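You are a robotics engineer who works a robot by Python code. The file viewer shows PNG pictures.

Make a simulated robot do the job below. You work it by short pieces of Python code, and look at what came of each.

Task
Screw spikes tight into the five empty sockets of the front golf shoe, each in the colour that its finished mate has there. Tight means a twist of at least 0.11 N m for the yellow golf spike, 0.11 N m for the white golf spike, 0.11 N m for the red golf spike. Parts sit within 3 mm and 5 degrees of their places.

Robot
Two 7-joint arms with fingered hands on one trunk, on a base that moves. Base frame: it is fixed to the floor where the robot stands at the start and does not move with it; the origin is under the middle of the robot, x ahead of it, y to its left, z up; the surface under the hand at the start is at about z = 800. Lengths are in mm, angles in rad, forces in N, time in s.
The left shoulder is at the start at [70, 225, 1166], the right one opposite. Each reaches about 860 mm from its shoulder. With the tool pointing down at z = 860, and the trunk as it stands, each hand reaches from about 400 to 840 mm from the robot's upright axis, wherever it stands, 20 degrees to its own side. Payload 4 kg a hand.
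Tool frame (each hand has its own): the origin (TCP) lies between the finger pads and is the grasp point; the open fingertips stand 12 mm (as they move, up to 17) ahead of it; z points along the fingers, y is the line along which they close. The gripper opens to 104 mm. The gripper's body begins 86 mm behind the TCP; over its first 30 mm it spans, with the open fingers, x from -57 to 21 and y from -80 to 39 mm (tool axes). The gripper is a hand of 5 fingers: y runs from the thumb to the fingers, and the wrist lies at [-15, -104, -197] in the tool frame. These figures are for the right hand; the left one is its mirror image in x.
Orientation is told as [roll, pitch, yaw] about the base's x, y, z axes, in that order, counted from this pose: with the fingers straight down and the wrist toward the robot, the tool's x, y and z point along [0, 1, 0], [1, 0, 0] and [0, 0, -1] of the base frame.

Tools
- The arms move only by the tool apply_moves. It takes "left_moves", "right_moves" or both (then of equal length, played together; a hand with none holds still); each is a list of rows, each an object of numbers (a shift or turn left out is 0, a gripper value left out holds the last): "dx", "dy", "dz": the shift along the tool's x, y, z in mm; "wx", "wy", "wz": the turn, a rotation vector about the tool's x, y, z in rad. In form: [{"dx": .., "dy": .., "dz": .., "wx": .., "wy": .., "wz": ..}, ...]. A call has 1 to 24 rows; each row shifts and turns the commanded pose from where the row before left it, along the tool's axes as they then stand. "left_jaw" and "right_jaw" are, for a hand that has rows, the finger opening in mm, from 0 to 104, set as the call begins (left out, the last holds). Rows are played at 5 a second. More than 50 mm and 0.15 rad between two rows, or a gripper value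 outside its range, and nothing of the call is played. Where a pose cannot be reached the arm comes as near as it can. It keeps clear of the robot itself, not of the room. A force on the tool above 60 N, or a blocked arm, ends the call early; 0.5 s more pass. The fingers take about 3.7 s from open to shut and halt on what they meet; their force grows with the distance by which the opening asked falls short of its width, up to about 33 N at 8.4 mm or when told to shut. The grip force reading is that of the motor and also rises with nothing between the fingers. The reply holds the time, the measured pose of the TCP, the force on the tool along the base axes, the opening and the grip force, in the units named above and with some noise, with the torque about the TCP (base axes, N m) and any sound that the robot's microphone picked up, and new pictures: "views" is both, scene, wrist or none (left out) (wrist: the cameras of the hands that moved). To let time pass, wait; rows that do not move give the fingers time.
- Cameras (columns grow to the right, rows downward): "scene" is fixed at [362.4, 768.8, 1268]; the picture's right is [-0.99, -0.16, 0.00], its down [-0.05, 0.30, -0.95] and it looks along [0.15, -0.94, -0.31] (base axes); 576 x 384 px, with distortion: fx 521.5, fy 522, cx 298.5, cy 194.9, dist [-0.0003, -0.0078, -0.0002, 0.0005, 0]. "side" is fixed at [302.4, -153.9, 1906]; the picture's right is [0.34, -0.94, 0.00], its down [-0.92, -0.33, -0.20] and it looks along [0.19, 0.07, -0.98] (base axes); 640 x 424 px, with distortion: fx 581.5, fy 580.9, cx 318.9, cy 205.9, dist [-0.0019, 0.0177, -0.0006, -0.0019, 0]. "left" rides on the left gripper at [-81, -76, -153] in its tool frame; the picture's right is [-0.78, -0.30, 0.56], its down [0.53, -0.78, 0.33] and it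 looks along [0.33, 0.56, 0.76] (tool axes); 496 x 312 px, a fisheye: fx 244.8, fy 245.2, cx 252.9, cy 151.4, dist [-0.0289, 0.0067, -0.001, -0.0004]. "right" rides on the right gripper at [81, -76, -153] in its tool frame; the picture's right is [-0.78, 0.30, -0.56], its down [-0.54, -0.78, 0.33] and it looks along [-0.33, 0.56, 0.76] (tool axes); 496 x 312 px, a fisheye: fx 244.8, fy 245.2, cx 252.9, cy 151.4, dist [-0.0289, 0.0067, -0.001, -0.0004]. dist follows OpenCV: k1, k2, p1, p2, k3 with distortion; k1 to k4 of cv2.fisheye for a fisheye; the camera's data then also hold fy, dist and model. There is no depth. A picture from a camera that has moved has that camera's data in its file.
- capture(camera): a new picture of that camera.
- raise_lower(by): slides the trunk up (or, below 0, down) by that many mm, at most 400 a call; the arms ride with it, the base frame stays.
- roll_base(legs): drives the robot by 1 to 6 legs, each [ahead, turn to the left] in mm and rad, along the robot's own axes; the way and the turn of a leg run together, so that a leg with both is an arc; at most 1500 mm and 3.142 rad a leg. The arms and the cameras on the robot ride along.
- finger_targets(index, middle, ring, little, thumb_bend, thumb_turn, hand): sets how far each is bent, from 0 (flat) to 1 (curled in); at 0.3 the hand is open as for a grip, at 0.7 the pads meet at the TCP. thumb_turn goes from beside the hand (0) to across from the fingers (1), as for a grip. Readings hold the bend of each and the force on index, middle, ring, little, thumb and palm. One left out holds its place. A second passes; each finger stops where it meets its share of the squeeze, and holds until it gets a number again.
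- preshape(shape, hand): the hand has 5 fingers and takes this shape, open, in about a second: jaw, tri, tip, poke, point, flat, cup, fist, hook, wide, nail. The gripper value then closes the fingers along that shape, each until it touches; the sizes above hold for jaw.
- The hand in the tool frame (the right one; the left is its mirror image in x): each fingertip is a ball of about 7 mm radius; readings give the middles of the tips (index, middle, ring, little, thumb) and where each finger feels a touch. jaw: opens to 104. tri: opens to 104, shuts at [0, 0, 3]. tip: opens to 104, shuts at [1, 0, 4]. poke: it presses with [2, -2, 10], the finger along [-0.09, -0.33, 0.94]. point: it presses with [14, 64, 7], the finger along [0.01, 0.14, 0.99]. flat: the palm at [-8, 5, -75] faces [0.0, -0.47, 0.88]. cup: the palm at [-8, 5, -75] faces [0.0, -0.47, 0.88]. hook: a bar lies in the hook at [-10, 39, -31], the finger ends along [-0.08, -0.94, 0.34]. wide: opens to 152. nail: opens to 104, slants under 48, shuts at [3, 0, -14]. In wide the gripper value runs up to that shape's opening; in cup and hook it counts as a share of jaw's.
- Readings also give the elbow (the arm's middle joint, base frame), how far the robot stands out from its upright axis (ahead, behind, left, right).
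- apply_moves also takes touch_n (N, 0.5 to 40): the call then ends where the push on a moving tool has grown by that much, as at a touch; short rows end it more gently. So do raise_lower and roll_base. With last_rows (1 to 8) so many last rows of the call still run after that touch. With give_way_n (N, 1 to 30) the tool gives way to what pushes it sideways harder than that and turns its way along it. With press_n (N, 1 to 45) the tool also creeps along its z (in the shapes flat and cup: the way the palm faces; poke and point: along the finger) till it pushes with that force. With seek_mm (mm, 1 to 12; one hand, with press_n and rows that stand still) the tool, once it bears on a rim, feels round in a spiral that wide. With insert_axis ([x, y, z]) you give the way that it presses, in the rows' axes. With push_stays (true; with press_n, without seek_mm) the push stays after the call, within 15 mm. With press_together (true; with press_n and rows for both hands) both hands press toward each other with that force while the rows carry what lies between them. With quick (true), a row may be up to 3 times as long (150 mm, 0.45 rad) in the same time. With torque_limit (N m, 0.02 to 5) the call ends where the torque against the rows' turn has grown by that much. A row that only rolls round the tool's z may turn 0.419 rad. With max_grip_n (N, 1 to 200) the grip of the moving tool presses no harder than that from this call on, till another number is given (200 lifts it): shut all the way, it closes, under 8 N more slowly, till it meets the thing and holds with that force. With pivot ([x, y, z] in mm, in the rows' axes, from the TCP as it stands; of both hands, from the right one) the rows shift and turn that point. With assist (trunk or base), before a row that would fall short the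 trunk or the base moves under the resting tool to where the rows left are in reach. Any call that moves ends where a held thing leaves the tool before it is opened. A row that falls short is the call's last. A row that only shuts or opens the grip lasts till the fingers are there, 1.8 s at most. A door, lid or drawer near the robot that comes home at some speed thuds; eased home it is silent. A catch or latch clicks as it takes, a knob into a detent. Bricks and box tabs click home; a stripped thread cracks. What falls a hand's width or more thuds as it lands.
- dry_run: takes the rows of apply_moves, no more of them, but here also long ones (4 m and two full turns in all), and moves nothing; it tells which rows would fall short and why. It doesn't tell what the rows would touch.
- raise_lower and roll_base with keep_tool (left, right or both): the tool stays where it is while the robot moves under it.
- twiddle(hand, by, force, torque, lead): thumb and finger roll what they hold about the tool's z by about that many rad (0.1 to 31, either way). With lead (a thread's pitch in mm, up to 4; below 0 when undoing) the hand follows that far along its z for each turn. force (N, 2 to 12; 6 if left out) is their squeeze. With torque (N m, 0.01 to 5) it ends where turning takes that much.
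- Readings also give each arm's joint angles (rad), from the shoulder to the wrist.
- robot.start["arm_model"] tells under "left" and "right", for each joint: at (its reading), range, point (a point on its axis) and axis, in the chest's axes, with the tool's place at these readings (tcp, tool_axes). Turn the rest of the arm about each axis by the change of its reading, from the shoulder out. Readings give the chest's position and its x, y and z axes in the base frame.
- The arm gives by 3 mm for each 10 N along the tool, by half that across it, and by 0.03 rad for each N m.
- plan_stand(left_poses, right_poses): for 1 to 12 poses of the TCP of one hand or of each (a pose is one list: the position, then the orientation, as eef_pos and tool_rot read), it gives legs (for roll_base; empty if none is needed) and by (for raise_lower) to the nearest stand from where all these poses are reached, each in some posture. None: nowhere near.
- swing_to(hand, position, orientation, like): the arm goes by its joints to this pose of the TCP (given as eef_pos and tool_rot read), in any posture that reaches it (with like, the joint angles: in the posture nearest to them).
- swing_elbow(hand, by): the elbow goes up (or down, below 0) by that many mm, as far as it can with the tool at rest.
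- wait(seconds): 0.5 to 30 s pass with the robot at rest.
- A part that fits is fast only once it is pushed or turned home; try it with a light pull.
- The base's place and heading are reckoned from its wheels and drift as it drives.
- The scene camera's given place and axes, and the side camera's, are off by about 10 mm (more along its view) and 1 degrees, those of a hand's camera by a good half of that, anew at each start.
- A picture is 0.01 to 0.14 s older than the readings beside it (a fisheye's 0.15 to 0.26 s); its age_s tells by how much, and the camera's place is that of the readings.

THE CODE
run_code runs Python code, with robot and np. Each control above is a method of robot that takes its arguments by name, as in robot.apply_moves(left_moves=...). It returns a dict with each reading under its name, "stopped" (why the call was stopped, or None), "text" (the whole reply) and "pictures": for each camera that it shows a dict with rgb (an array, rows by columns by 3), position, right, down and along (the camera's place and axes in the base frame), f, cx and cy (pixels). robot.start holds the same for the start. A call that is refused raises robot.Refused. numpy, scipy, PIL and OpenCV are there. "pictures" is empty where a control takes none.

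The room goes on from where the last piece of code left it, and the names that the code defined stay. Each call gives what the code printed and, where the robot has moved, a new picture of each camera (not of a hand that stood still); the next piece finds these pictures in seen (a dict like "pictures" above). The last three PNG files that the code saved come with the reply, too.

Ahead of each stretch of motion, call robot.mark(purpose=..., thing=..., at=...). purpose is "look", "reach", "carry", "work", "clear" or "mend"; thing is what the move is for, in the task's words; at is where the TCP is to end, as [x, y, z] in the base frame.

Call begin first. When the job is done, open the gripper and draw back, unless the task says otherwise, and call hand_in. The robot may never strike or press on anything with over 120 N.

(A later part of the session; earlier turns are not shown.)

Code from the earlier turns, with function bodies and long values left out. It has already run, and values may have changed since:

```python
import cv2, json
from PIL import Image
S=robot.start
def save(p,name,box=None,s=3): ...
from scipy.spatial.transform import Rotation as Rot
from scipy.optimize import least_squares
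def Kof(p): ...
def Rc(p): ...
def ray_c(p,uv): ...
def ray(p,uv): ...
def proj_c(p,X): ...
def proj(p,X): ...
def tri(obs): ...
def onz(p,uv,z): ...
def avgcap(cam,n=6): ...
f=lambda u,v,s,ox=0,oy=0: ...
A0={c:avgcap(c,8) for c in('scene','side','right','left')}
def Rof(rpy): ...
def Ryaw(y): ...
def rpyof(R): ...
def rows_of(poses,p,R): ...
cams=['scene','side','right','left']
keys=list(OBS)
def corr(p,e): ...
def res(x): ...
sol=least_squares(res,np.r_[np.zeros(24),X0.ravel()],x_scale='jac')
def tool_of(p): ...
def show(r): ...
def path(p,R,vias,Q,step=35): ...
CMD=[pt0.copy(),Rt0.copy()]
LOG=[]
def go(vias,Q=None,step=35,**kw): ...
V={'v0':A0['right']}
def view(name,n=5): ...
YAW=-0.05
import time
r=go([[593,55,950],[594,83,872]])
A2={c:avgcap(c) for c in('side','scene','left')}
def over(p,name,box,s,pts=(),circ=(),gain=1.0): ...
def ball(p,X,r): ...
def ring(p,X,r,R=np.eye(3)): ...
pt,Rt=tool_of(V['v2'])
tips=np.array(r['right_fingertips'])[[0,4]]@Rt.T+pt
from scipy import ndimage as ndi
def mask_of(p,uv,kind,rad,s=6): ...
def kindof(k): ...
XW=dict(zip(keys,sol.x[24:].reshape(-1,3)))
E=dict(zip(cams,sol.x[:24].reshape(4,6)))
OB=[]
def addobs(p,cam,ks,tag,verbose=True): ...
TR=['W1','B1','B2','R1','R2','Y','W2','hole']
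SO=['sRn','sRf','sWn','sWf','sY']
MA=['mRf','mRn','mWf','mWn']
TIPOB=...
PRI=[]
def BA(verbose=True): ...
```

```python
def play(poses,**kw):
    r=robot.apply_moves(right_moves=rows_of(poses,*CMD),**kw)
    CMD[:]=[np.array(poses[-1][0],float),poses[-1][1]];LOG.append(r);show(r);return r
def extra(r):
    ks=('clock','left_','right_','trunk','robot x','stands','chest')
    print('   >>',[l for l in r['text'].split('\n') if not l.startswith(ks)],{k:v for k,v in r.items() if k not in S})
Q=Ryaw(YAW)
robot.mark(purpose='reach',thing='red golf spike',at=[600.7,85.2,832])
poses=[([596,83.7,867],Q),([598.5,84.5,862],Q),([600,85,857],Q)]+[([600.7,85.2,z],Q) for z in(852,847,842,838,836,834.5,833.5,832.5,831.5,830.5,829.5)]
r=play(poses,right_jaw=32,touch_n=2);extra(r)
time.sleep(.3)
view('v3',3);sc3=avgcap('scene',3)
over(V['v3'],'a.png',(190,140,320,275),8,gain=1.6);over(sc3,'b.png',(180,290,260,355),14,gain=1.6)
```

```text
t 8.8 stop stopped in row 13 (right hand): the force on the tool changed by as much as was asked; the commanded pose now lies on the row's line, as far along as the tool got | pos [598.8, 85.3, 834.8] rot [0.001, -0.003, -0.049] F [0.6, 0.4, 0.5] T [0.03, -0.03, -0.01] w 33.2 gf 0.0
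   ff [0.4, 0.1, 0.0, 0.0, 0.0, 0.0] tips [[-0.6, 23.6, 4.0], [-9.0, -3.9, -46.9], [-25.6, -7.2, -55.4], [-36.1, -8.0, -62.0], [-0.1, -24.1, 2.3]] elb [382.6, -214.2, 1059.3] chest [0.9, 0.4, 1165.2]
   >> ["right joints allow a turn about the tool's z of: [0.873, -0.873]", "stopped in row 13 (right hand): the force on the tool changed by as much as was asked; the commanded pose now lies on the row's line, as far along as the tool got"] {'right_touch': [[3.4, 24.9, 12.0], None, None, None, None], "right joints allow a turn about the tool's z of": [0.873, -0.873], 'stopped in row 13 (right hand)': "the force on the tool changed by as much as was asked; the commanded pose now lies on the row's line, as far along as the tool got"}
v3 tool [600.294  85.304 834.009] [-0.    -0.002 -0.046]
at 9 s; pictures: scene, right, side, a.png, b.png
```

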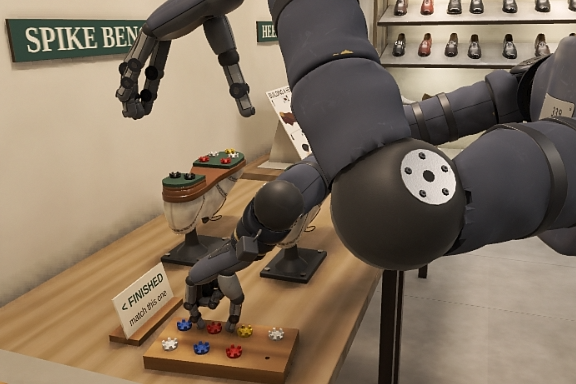

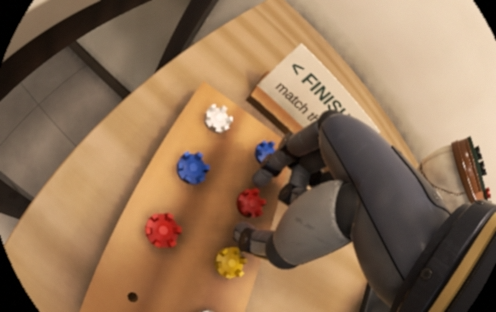

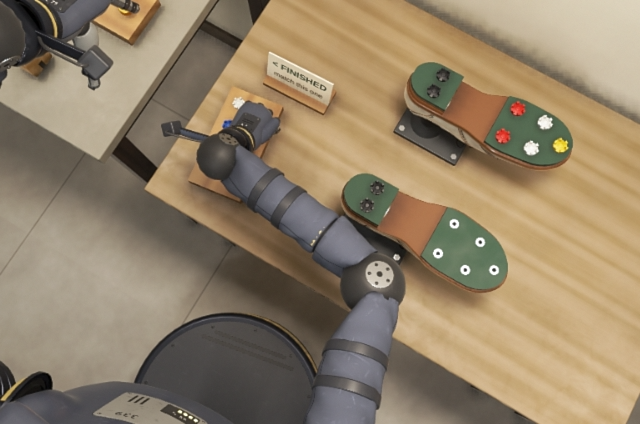

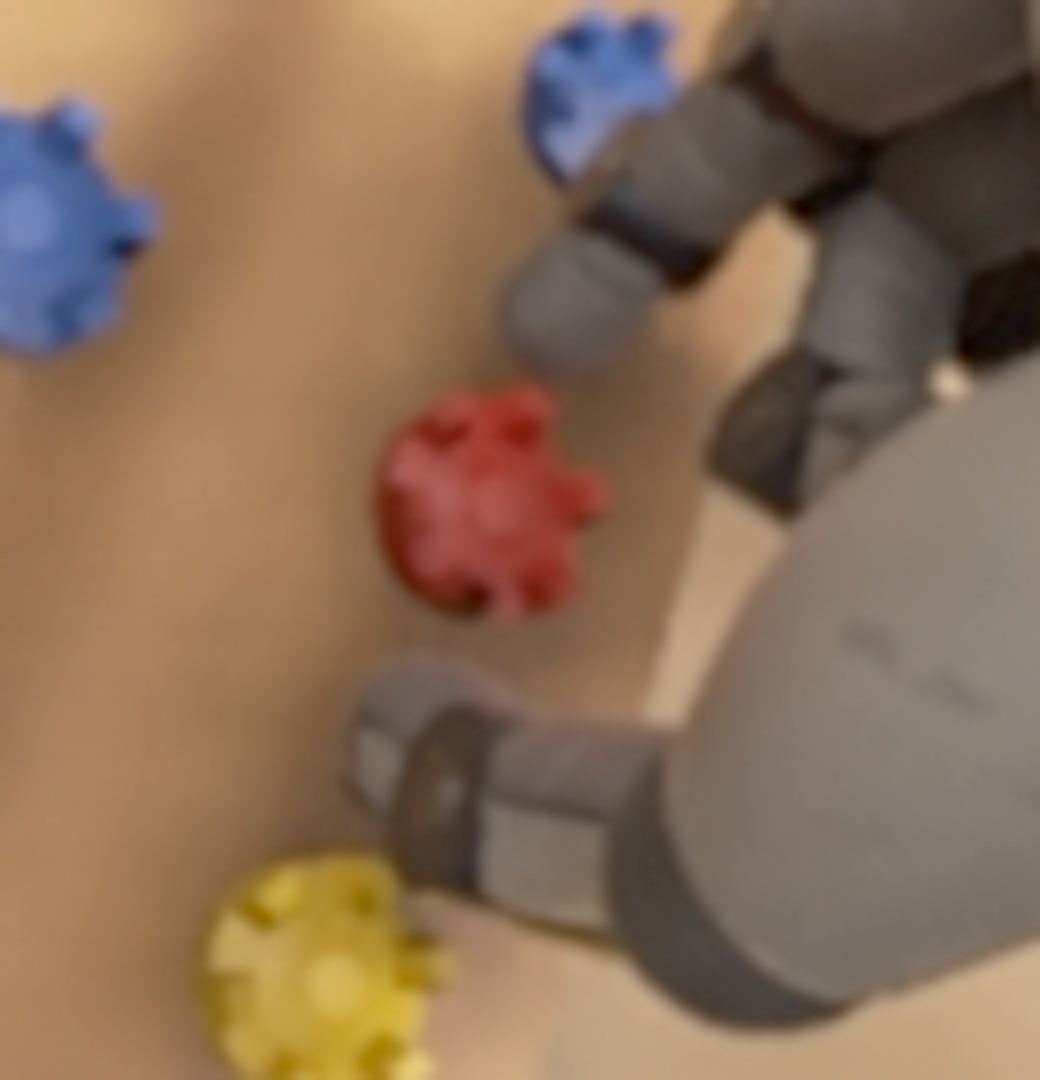

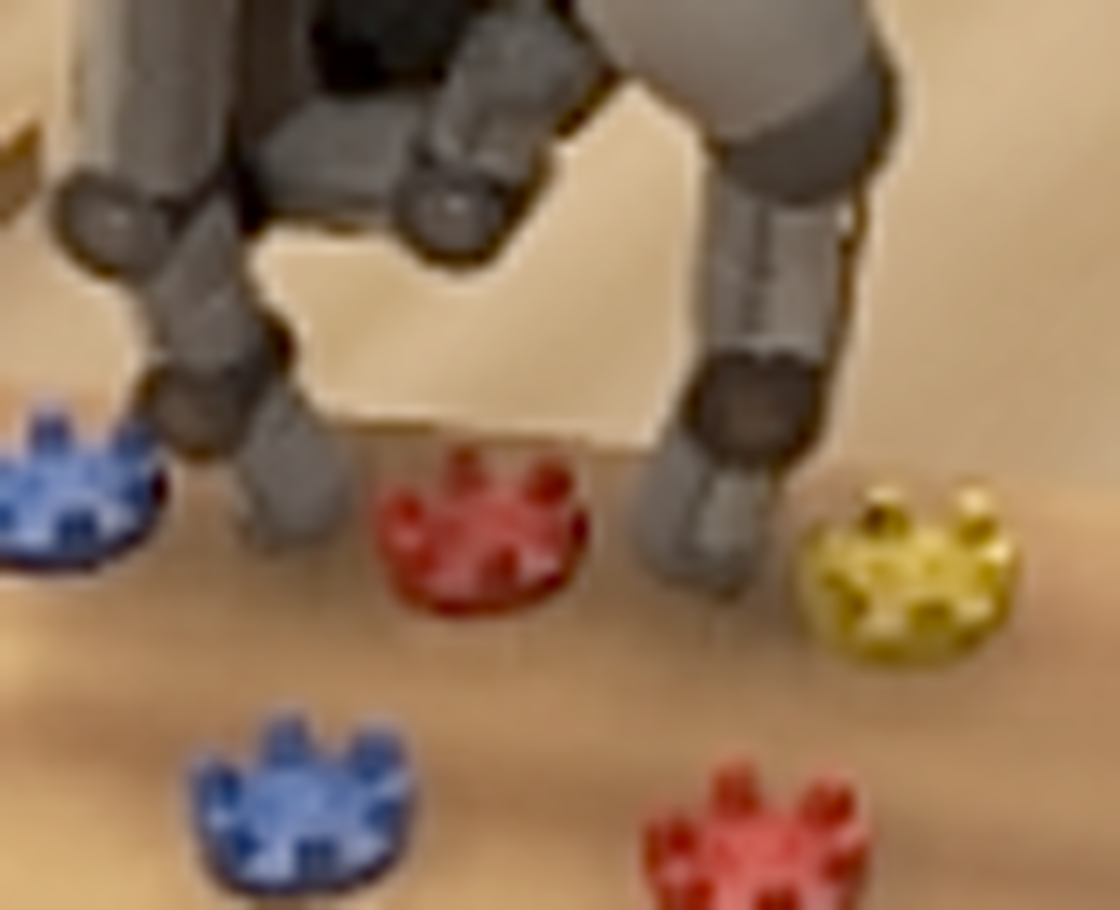

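```python
def feat(im,kind):
    R_,G,B=im.astype(np.float32).clip(1,255).transpose(2,0,1)
    return {'R':(R_-1.35*G)/(R_+40),'B':(B-.5*R_)/(B+60),'W':B/R_,'Y':(G-.4*R_-.8*B)/(R_+40),'w':R_+B}[kind]
def sdf_spike(q,UV,X,Rm,sh):
    # signed distance (mm, approx.) of pixel rays to the spike's silhouette
    rd,t,r0,r1,z1,rp=sh
    d=(ray_c(q,UV)@Rc(q).T)@Rm;o=(q['position']-X)@Rm
    n=-o/np.linalg.norm(o);a=np.cross(n,[0,0,1.]);a/=np.linalg.norm(a);b=np.cross(n,a);L=np.linalg.norm(o)
    pl=lambda D:np.c_[D@a,D@b]/(D@n)[:,None]*L
    Pp=pl(d);th=np.linspace(0,2*np.pi,48,endpoint=False);dirs=np.c_[np.cos(th),np.sin(th)]
    c=np.r_[np.c_[rd*dirs,0*th],np.c_[rd*dirs,0*th+t]];sup=(pl(c-o)@dirs.T).max(0)
    s=(Pp@dirs.T-sup).max(1)
    for k in range(6):
        e=np.array([np.cos(k*np.pi/3),np.sin(k*np.pi/3)])
        A,B=pl(np.array([np.r_[r0*e,t],np.r_[r1*e,z1]])-o)
        h=np.clip((Pp-A)@(B-A)/((B-A)@(B-A)+1e-9),0,1)
        s=np.minimum(s,np.linalg.norm(Pp-A-h[:,None]*(B-A),axis=1)-rp)
    return s*q['f']/L
def patch(p,q,X,kind):
    uv=proj(q,X)[0];rad=11*q['f']/np.linalg.norm(X-q['position']);h=int(rad*1.6);u,v=uv.round().astype(int)
    F=feat(p['rgb'][v-h:v+h+1,u-h:u+h+1],kind);yy,xx=np.mgrid[v-h:v+h+1,u-h:u+h+1];d=np.hypot(xx-uv[0],yy-uv[1])
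    fg=np.median(F[d<.7*rad]);bg=np.median(F[d>1.35*rad])
    return np.c_[xx.ravel(),yy.ravel()].astype(float),((F-bg)/(fg-bg)).clip(0,1).ravel()
data=[]
for p,c in((V['v2'],'right'),(V['v3'],'right'),(A0['scene'],'scene')):
    q=corr(p,E[c])
    for i,k in enumerate(('R1','R2')): data.append((q,i,*patch(p,q,XW[k],'R')))
def rs(x):
    out=[]
    for j,(q,i,UV,al) in enumerate(data):
        X=XW[('R1','R2')[i]]-[0,0,4.7]
        s=sdf_spike(q,UV+x[7+2*j:9+2*j],X,Rot.from_euler('z',x[6]).as_matrix(),x[:6])
        out.append(1/(1+np.exp(s/.5))-al)
    out.append((x[:6]-[11,4,8,10,7,2])*.1)
    return np.concatenate(out)
so=least_squares(rs,np.r_[11,4,8,10,7,2,np.pi/2-.05,np.zeros(12)]);print(so.cost,so.x);SH=so.x[:6]
addobs(V['v3'],'right',['W1','B2','R2','hole'],'v3');PRI.append(('hole',2,821.7,.5));BA()
pt,Rt=tool_of(V['v3']);print('in tool',Rt.T@(XW['R1']-pt))
```

```text
32.664176026416555 [11.263  3.858  8.865  9.13   5.743  3.465  2.064 -0.297 -0.278 -0.199 -0.431 -4.466  1.413 -1.996 -0.403  0.02   0.515  0.124  0.144]
v3 W1 [217.835 118.26 ] [ 2.678 -2.024] 1.01
v3 B2 [192.078 167.541] [ 2.325 -1.186] 1.07
v3 R2 [162.506 230.335] [1.65  0.419] 1.08
v3 hole [132.224 296.665] [1.083 2.14 ] 1.01
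side rms 0.08 [] 
scene rms 0.2 [('R2', array([ 0.143, -0.638])), ('W2', array([-0.08 ,  0.689]))] 
left rms 0.08 [] 
v0 rms 0.09 [] [-0.059 -0.321 -0.083  0.001 -0.     0.001]
v1 rms 0.13 [] [-0.055  0.581  0.33  -0.001  0.    -0.001]
v2 rms 0.19 [] [ 1.445 -0.822 -2.169  0.001  0.001  0.   ]
v3 rms 0.16 [] [-0.983  0.314  0.867 -0.    -0.001  0.   ]
tip right [-0.651 -0.592]
tip right [0.577 0.749]
tip scene [-0.524  0.283]
tip scene [-0.203 -0.027]
scene [ 2.001 -3.726 -7.823  0.002  0.005  0.009]
side [ 3.905  0.602 -5.85  -0.003  0.001 -0.004]
right [-1.894 -3.734  0.862  0.003  0.008 -0.   ]
left [-2.407 -2.25   2.635  0.003 -0.005 -0.002]
W1 [653.738 136.755 826.284]
B1 [651.071  82.74  826.199]
B2 [603.569 139.066 826.283]
R1 [600.762  85.171 825.989]
R2 [553.403 141.07  826.017]
Y [551.018  87.726 826.138]
W2 [500.695  89.775 826.407]
hole [503.324 143.821 821.617]
sRn [ 474.059 -299.687  984.131]
sRf [ 528.914 -309.895  984.133]
sWn [ 463.614 -348.779  984.132]
sWf [ 514.589 -358.274  984.132]
sY [ 479.084 -392.136  984.132]
Kf [ 541.935 -173.449  987.04 ]
mRn [ 697.077 -341.503  988.228]
in tool [-0.108  0.456  8.02 ]
at 9 s; pictures: none, as the robot has not moved
```

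```python
def cen(p,ks):
    q=corr(p,E['right']);o=[]
    for k in ks:
        kind,rr_=kindof(k);rad=rr_*p['f']/np.linalg.norm(XW[k]-q['position']);m=mask_of(p,proj(q,XW[k])[0],kind,rad);o.append(mask_of(p,m[0],kind,rad)[0])
    return np.ravel(o)
print(cen(V['v3'],['R2','hole']),V['v3']['age_s'],tool_of(V['v3'])[0])
print(cen(seen['right'],['R2','hole']),seen['right']['age_s'],tool_of(seen['right'])[0])
for i in range(2):
    p=robot.capture(camera='right')['pictures']['right'];print(cen(p,['R2','hole']),p['age_s'],tool_of(p)[0])
r=robot.wait(seconds=0.5);show(r)
for i in range(2):
    p=robot.capture(camera='right')['pictures']['right'];print(cen(p,['R2','hole']),p['age_s'],tool_of(p)[0])
```

```text
[162.507 230.333 132.224 296.663] 0.245 [600.294  85.304 834.009]
[162.521 230.338 132.235 296.684] 0.245 [600.294  85.304 834.009]
[162.522 230.333 132.227 296.66 ] 0.245 [600.294  85.304 834.009]
[162.515 230.33  132.223 296.673] 0.245 [600.294  85.304 834.009]
t 9.3 stop None | pos [598.8, 85.4, 834.8] rot [0.001, -0.003, -0.049] F [0.3, -0.1, -0.5] T [0.01, 0.01, 0.0] w 33.2 gf 0.1
   ff [0.6, 0.0, 0.1, 0.1, 0.0, 0.0] tips [[-0.6, 23.6, 4.0], [-9.0, -3.9, -46.9], [-25.6, -7.2, -55.4], [-36.1, -8.0, -62.0], [-0.1, -24.1, 2.3]] elb [382.6, -214.2, 1059.3] chest [1.0, 0.4, 1165.3]
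[162.603 230.474 132.363 296.734] 0.255 [600.293  85.407 834.007]
[162.612 230.457 132.356 296.73 ] 0.255 [600.293  85.407 834.007]
at 9 s; pictures: scene, side
```

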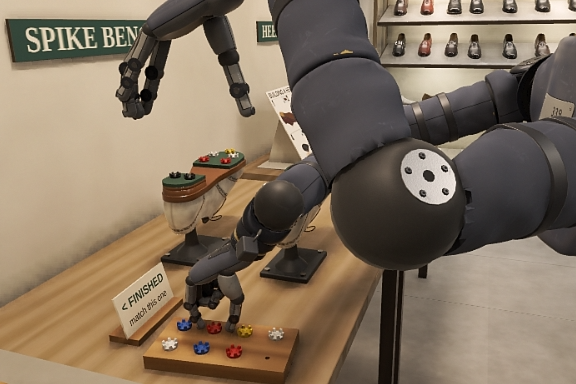

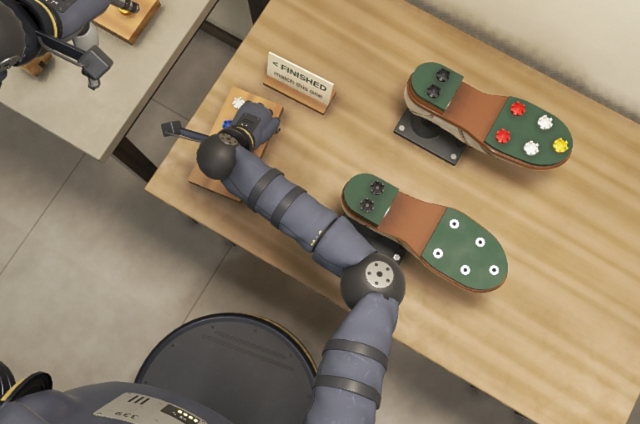

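```python
LOOSE={'v1','v2'}
def BA(verbose=True):
    ks=sorted({o[3] for o in OB});tags=sorted({o[0] for o in OB if o[1]=='right'})
    grp={}
    for o in OB: grp.setdefault(o[0],[]).append(o)
    def un(x): return dict(zip(cams,x[:24].reshape(4,6))),dict(zip(ks,x[24:24+3*len(ks)].reshape(-1,3))),dict(zip(tags,x[24+3*len(ks):].reshape(-1,6)))
    def res(x,pr=False):
        E_,X,D=un(x);out=[]
        for t,os_ in grp.items():
            q=corr(os_[0][2],E_[os_[0][1]]+D.get(t,0));e=proj(q,[X[o[3]] for o in os_])-np.array([o[4] for o in os_]);out+=list(e.ravel()/.25)
            if pr:print(t,'rms',np.sqrt((e**2).mean()).round(2),[(o[3],ee) for o,ee in zip(os_,e) if np.abs(ee).max()>.6],(Rc(q)@D[t][:3],D[t][3:]) if t in D else '')
        for c,p,Xk,uv in TIPOB:
            e=proj(corr(p,E_[c]),Xk)[0]-uv;out+=list(e/.7)
            if pr:print('tip',c,e)
        for c,s in zip(cams,(1,1,.55,.55)): out+=list(E_[c]/(s*np.array([6,6,10,.01,.01,.01])))
        for t in tags: out+=list(D[t]/np.array([5,5,5,.003,.003,.003] if t in LOOSE else [.4,.4,.4,.001,.001,.001]))
        for g in(TR[:7],SO):
            z=np.array([X[k][2] for k in g]);out+=list((z-z.mean())/.2)
        for k,i,val,sg in PRI: out.append((X[k][i]-val)/sg)
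        return np.array(out)
    x0=np.r_[np.ravel([E[c] for c in cams]),np.ravel([XW[k] for k in ks]),np.zeros(6*len(tags))]
    so=least_squares(res,x0,x_scale='jac',loss='soft_l1',f_scale=2,max_nfev=30)
    E_,X,D=un(so.x);E.update(E_);XW.update(X)
    if verbose:
        res(so.x,True)
        for c in cams:print(c,E[c])
        for k in TR+SO+['Kf','mRn']:print(k,XW[k])
pt,Rt=tool_of(V['v3']);tips=np.array(r['right_fingertips'])[[0,4]]@Rt.T+pt
TIPOB+=[('scene',sc3,tips[0],f(293,487,14,180,290)),('scene',sc3,tips[1],f(697,527,14,180,290)),('right',V['v3'],tips[0],f(563,313,8,190,140)),('right',V['v3'],tips[1],f(422,722,8,190,140))]
BA();print('in tool',Rt.T@(XW['R1']-pt))
over(V['v3'],'a.png',(135,140,280,290),8,gain=1.5)
```

```text
side rms 0.08 [] 
scene rms 0.19 [('R2', array([ 0.15 , -0.623]))] 
left rms 0.08 [] 
v0 rms 0.09 [] (array([0.114, 0.071, 0.042]), array([0., 0., 0.]))
v1 rms 0.09 [] (array([-0.297, -1.082, -0.669]), array([-0.001,  0.   , -0.001]))
v2 rms 0.07 [] (array([-0.157, -0.05 ,  5.311]), array([0.   , 0.001, 0.   ]))
v3 rms 0.05 [] (array([ 0.089,  0.08 , -0.23 ]), array([-0., -0.,  0.]))
tip right [-0.699 -1.046]
tip right [0.374 0.887]
tip scene [-0.423  0.754]
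tip scene [0.016 0.405]
tip scene [-0.387 -0.02 ]
tip scene [-0.447 -0.611]
tip right [ 0.146 -0.677]
tip right [0.328 1.273]
scene [ 2.287 -5.414 -4.164 -0.001  0.005  0.012]
side [ 5.39   1.41  -3.486 -0.002  0.    -0.003]
right [-1.377 -3.042  2.772  0.004  0.006  0.002]
left [-1.938 -2.918  3.011  0.004 -0.004 -0.002]
W1 [654.369 135.519 826.596]
B1 [651.706  81.532 826.528]
B2 [604.263 137.882 826.577]
R1 [601.442  83.987 826.295]
R2 [554.162 139.935 826.295]
Y [551.708  86.579 826.433]
W2 [501.583  88.738 826.688]
hole [504.148 142.729 821.758]
sRn [ 474.627 -300.225  982.647]
sRf [ 529.432 -310.472  982.654]
sWn [ 464.136 -349.203  982.645]
sWf [ 515.086 -358.747  982.635]
sY [ 479.538 -392.516  982.645]
Kf [ 542.47  -174.106  985.887]
mRn [ 697.28  -342.133  986.989]
in tool [-1.26   1.191  7.716]
at 9 s; pictures: a.png
```

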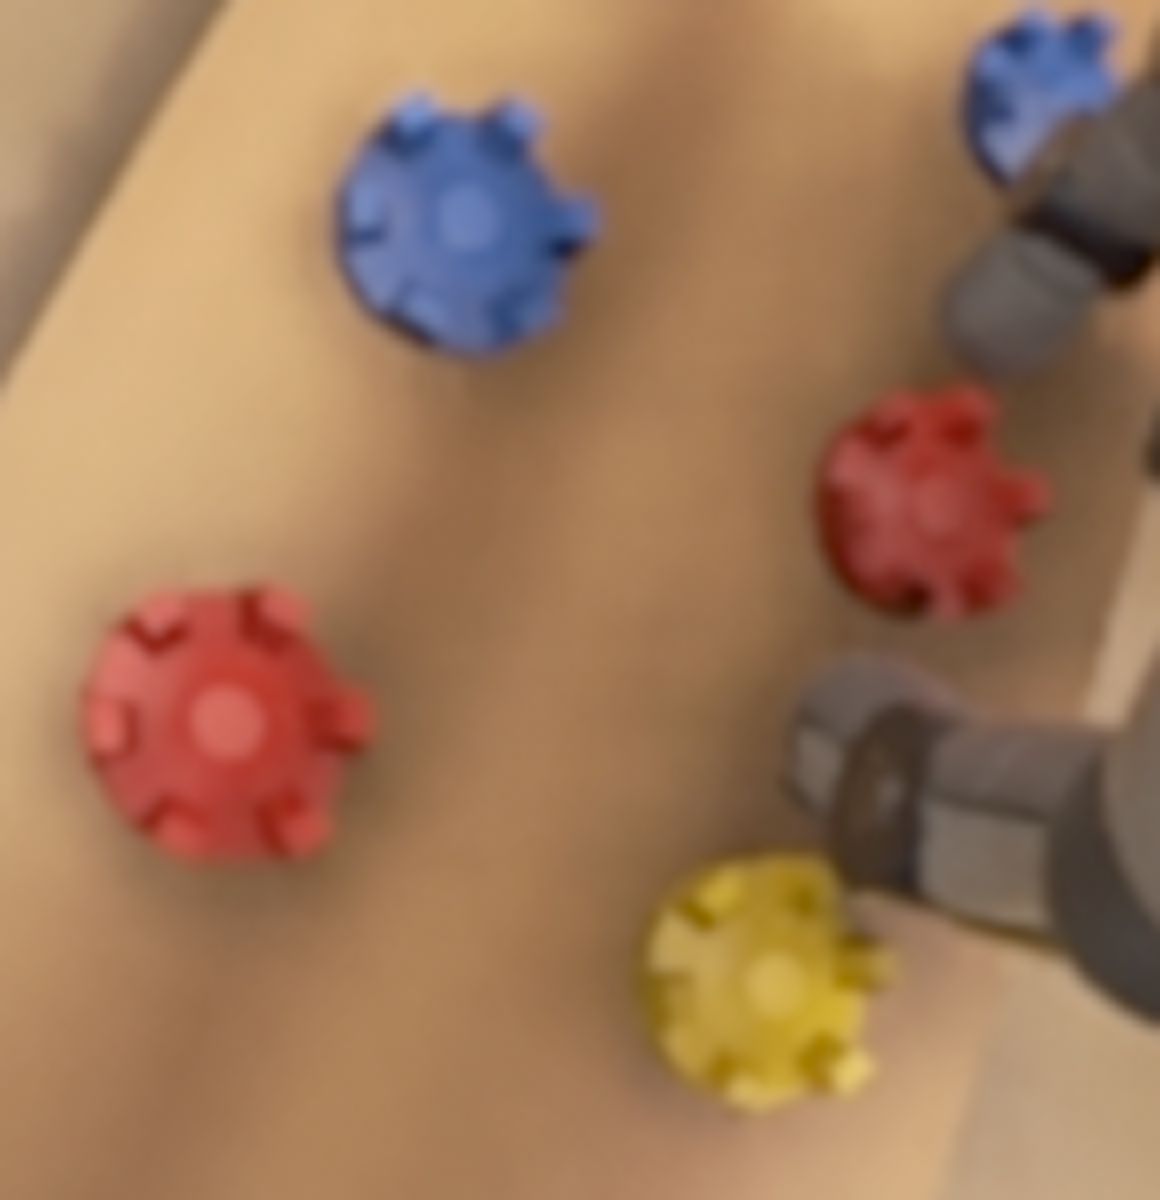

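```python
def show(r):
    print('t',r['clock'],'stop',r['stopped'],'| pos',r['right_eef_pos'],'rot',r['right_tool_rot'],'F',r['right_force'],'T',r['right_wrist_torque'],'w',r['right_gripper_width'],'gf',r['right_gripper_force'])
    print('   ff',r['right_finger forces'],'tips',r['right_fingertips'][0],r['right_fingertips'][4],'elb',r['right_elbow'],'chest',r['chest position']);extra(r)
def extra(r):
    ks=('clock','left_','right_','trunk','robot x','stands','chest')
    print('   >>',[l for l in r['text'].split('\n') if not l.startswith(ks)],{k:v for k,v in r.items() if k not in S and k.startswith(ks)})
CMD[0]=np.array([600.7,85.2,834.0])
tg=CMD[0]+Q@np.array([-1.1,1.4,0])
robot.mark(purpose='reach',thing='red golf spike',at=tg.tolist())
r=play([(tg,Q)]*8,right_jaw=0,max_grip_n=8)
view('v4',3);sc4=avgcap('scene',3)
over(V['v4'],'a.png',(190,140,320,275),8,gain=1.6);over(sc4,'b.png',(180,290,260,355),14,gain=1.6)
```

```text
t 11.0 stop None | pos [601.5, 84.2, 835.0] rot [0.001, -0.003, -0.049] F [0.5, 0.2, 0.8] T [-0.04, -0.02, 0.01] w 17.6 gf 3.9
   ff [5.4, 0.0, 0.0, 0.0, 3.3, 0.0] tips [0.0, 15.6, 4.0] [0.0, -18.1, 2.9] elb [382.6, -214.2, 1059.3] chest [0.9, 0.4, 1165.3]
   >> ["right joints allow a turn about the tool's z of: [0.873, -0.873]"] {'left_mean force': [-0.09, 0.18, -0.22], 'right_mean force': [0.53, 0.25, 1.11], 'right_touch': [[-0.8, 11.8, 5.6], None, None, None, [-0.6, -11.8, 3.8]]}
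v4 tool [601.332  85.221 833.558] [ 0.    -0.003 -0.045]
at 11 s; pictures: scene, right, side, a.png, b.png
```

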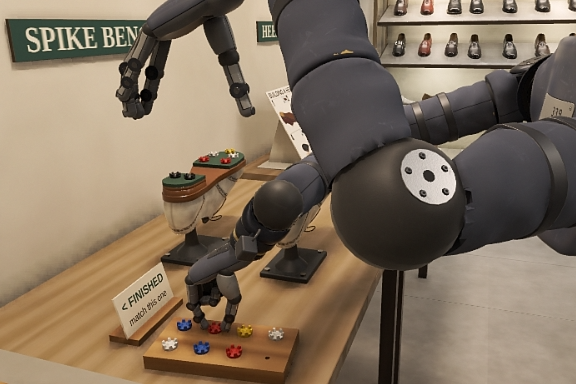

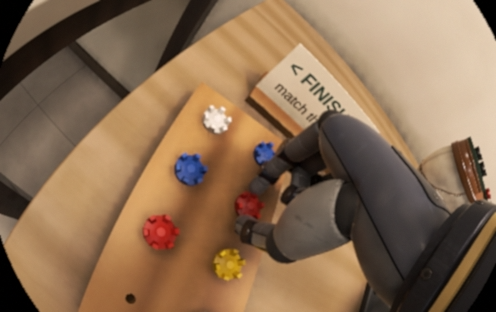

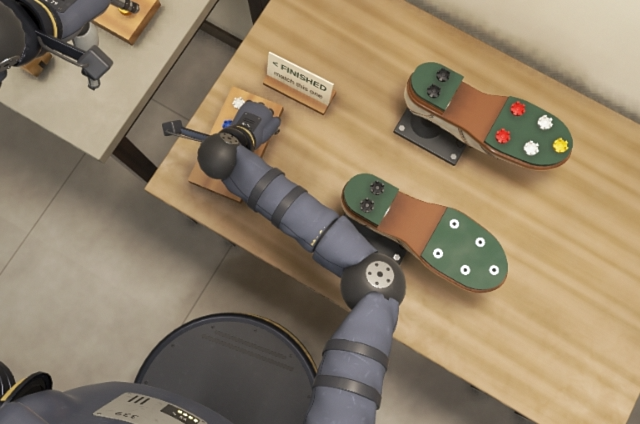

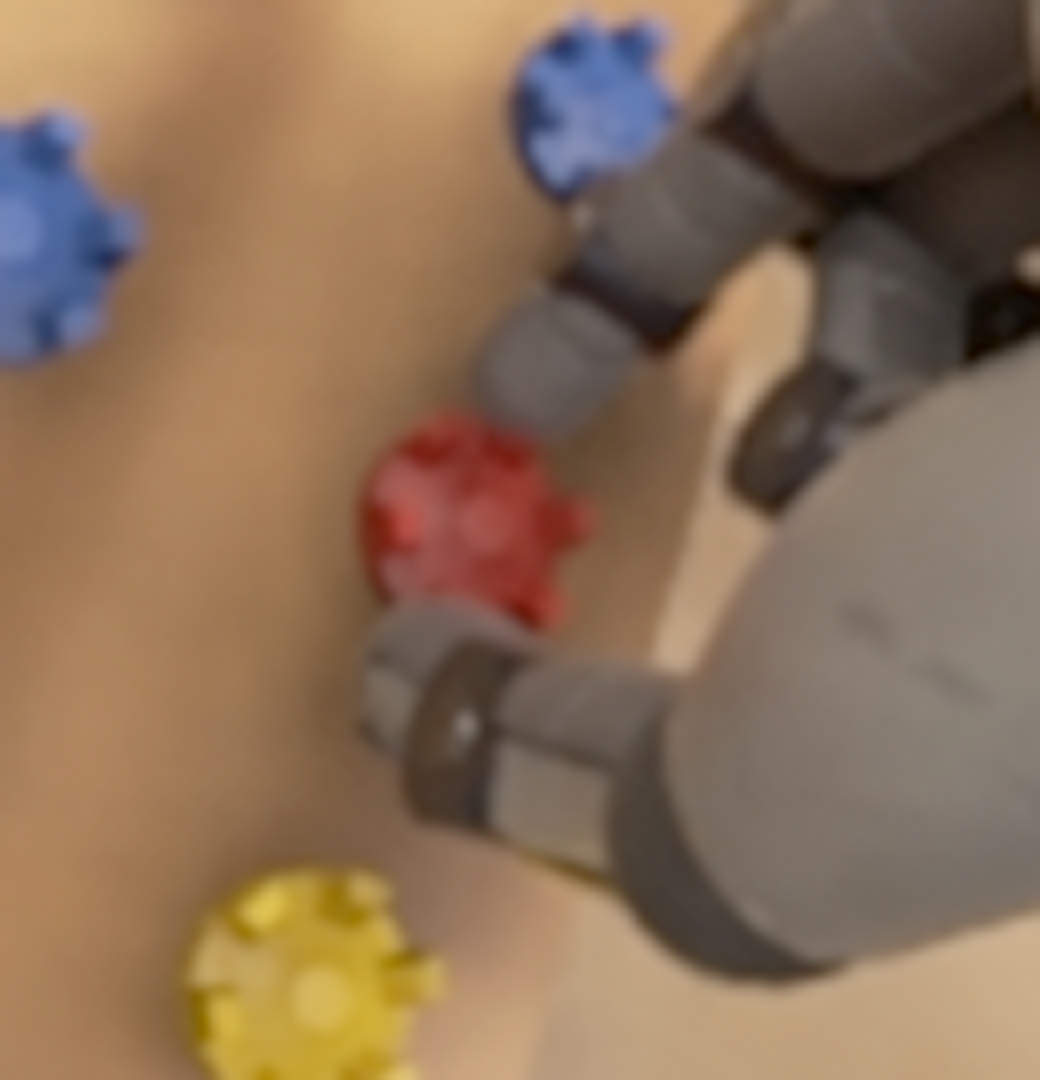

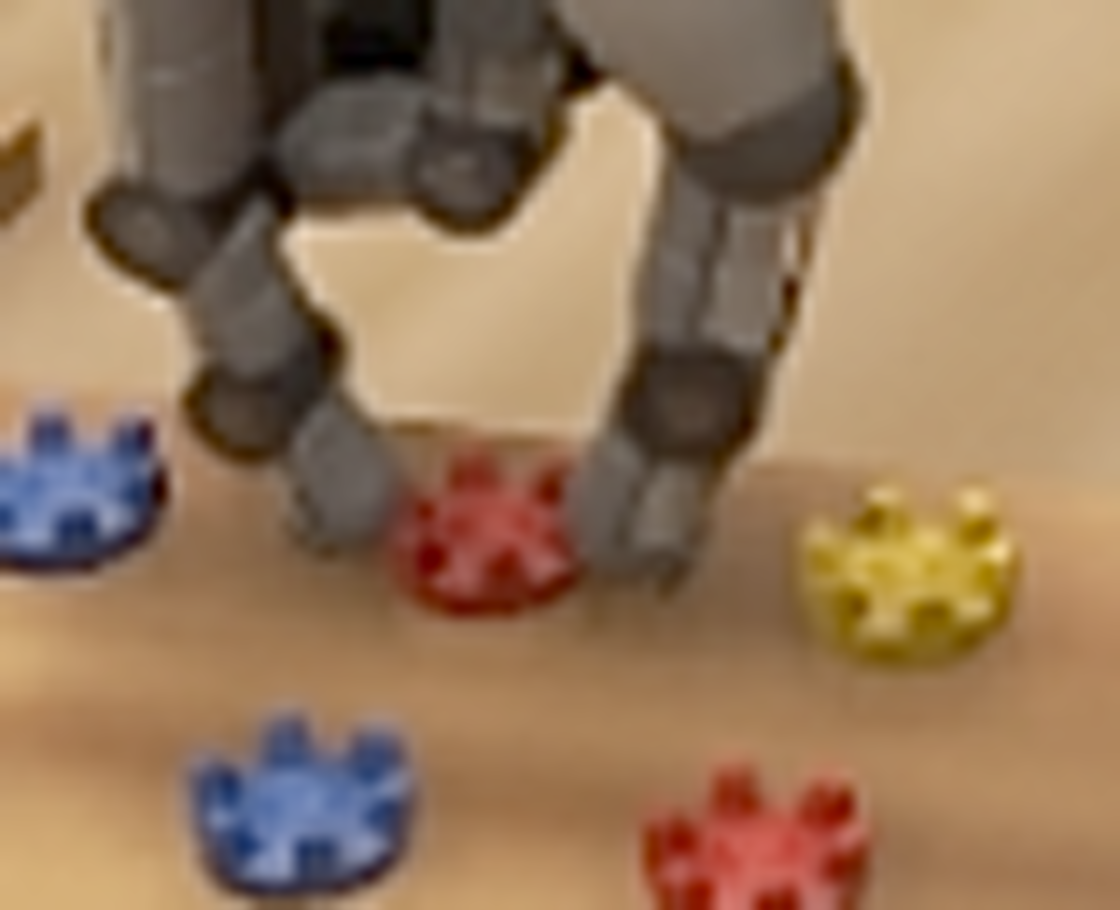

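```python
robot.mark(purpose='carry',thing='red golf spike',at=[529.4,-310.5,1001])
p=CMD[0].copy()
r=play([(p+[0,0,z],Q) for z in(2,6,13,21,29,34,35,35)])
view('v5',3);sc5=avgcap('scene',4)
over(V['v5'],'a.png',(190,140,320,275),8,gain=1.6);over(sc5,'b.png',(180,280,260,345),14,gain=1.6)
```

```text
t 12.7 stop None | pos [601.8, 83.0, 869.1] rot [0.001, -0.001, -0.049] F [0.2, 0.0, -0.2] T [-0.03, -0.03, 0.01] w 17.5 gf 3.8
   ff [3.4, 0.0, 0.0, 0.1, 3.5, 0.0] tips [-0.3, 14.7, 4.5] [0.0, -18.1, 2.9] elb [387.7, -217.7, 1078.7] chest [1.0, 0.4, 1165.3]
   >> ["right joints allow a turn about the tool's z of: [0.873, -0.873]"] {'right_touch': [[-1.2, 10.7, 3.9], None, None, None, [-0.4, -12.2, 4.2]]}
v5 tool [601.523  82.078 867.587] [ 0.001 -0.002 -0.047]
at 13 s; pictures: scene, right, side, a.png, b.png
```

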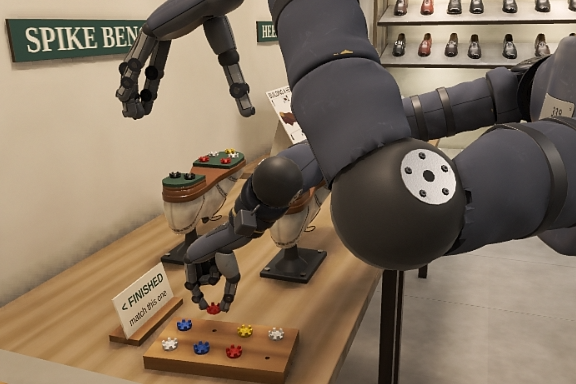

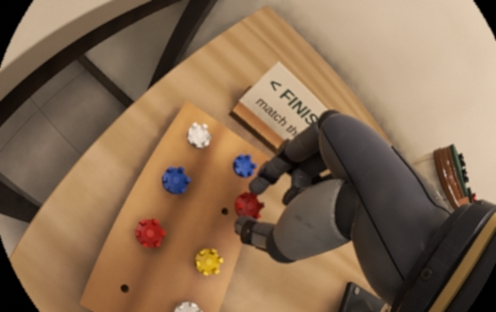

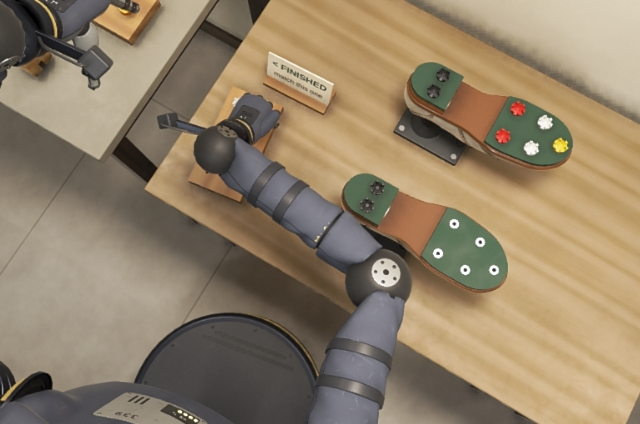

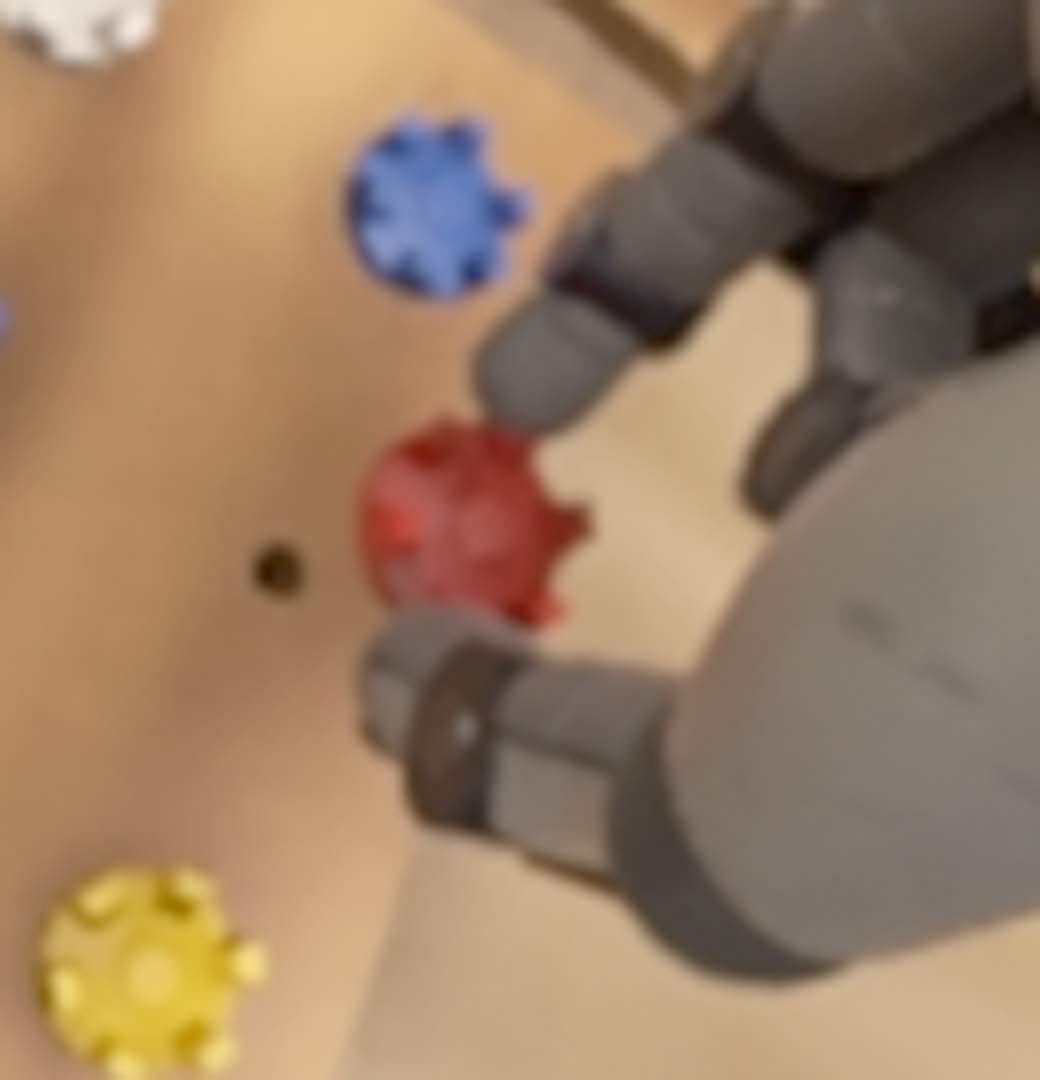

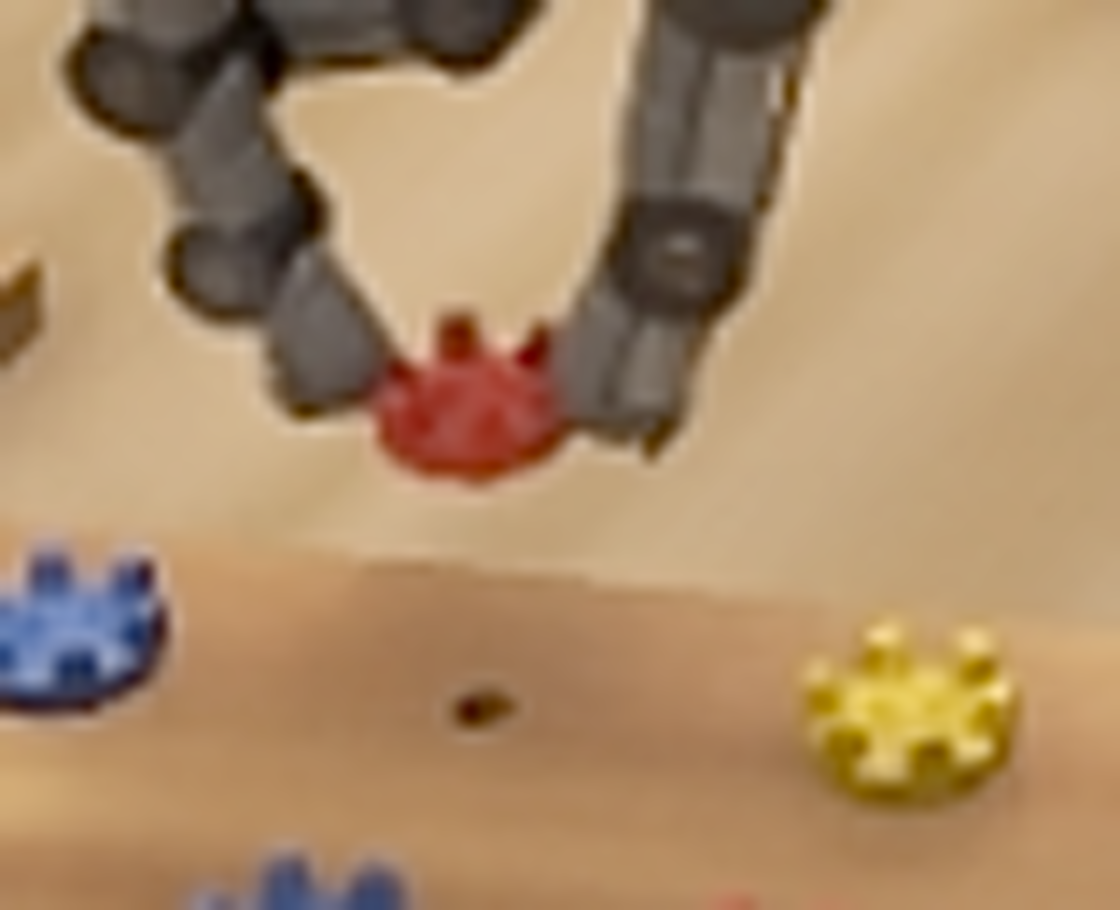

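```python
def go(vias,Q=None,step=40,rest=2,**kw):
    Q=CMD[1] if Q is None else Q
    ps=path(CMD[0],CMD[1],vias,Q,step);ps=ps+[ps[-1]]*min(rest,24-len(ps))
    return play(ps,**kw)
r=go([[597,50,970],[572,-90,1040],[536,-270,1038],[530,-310,1014]])
view('v6',4);sc6=avgcap('scene',4)
over(V['v6'],'a.png',(130,120,340,312),6,gain=1.3);over(sc6,'b.png',(260,120,340,190),14,gain=1.6)
```

```text
t 16.9 stop None | pos [530.9, -309.5, 1013.1] rot [0.001, -0.003, -0.049] F [0.1, -0.1, 0.3] T [0.0, 0.03, -0.01] w 17.7 gf 3.3
   ff [3.4, 0.1, 0.0, 0.0, 3.6, 0.1] tips [-0.3, 14.7, 4.5] [0.0, -18.6, 2.6] elb [202.1, -528.2, 1144.6] chest [0.1, -0.2, 1165.1]
   >> ["right joints allow a turn about the tool's z of: [5.585, -0.524]"] {'left_mean force': [0.23, -0.01, -0.1], 'right_mean force': [-0.04, -0.33, -0.12], 'right_touch': [[-0.4, 9.1, 4.2], None, None, None, [-0.9, -13.5, 3.8]]}
v6 tool [ 529.385 -308.808 1012.864] [-0.    -0.002 -0.047]
at 17 s; pictures: scene, right, side, a.png, b.png
```

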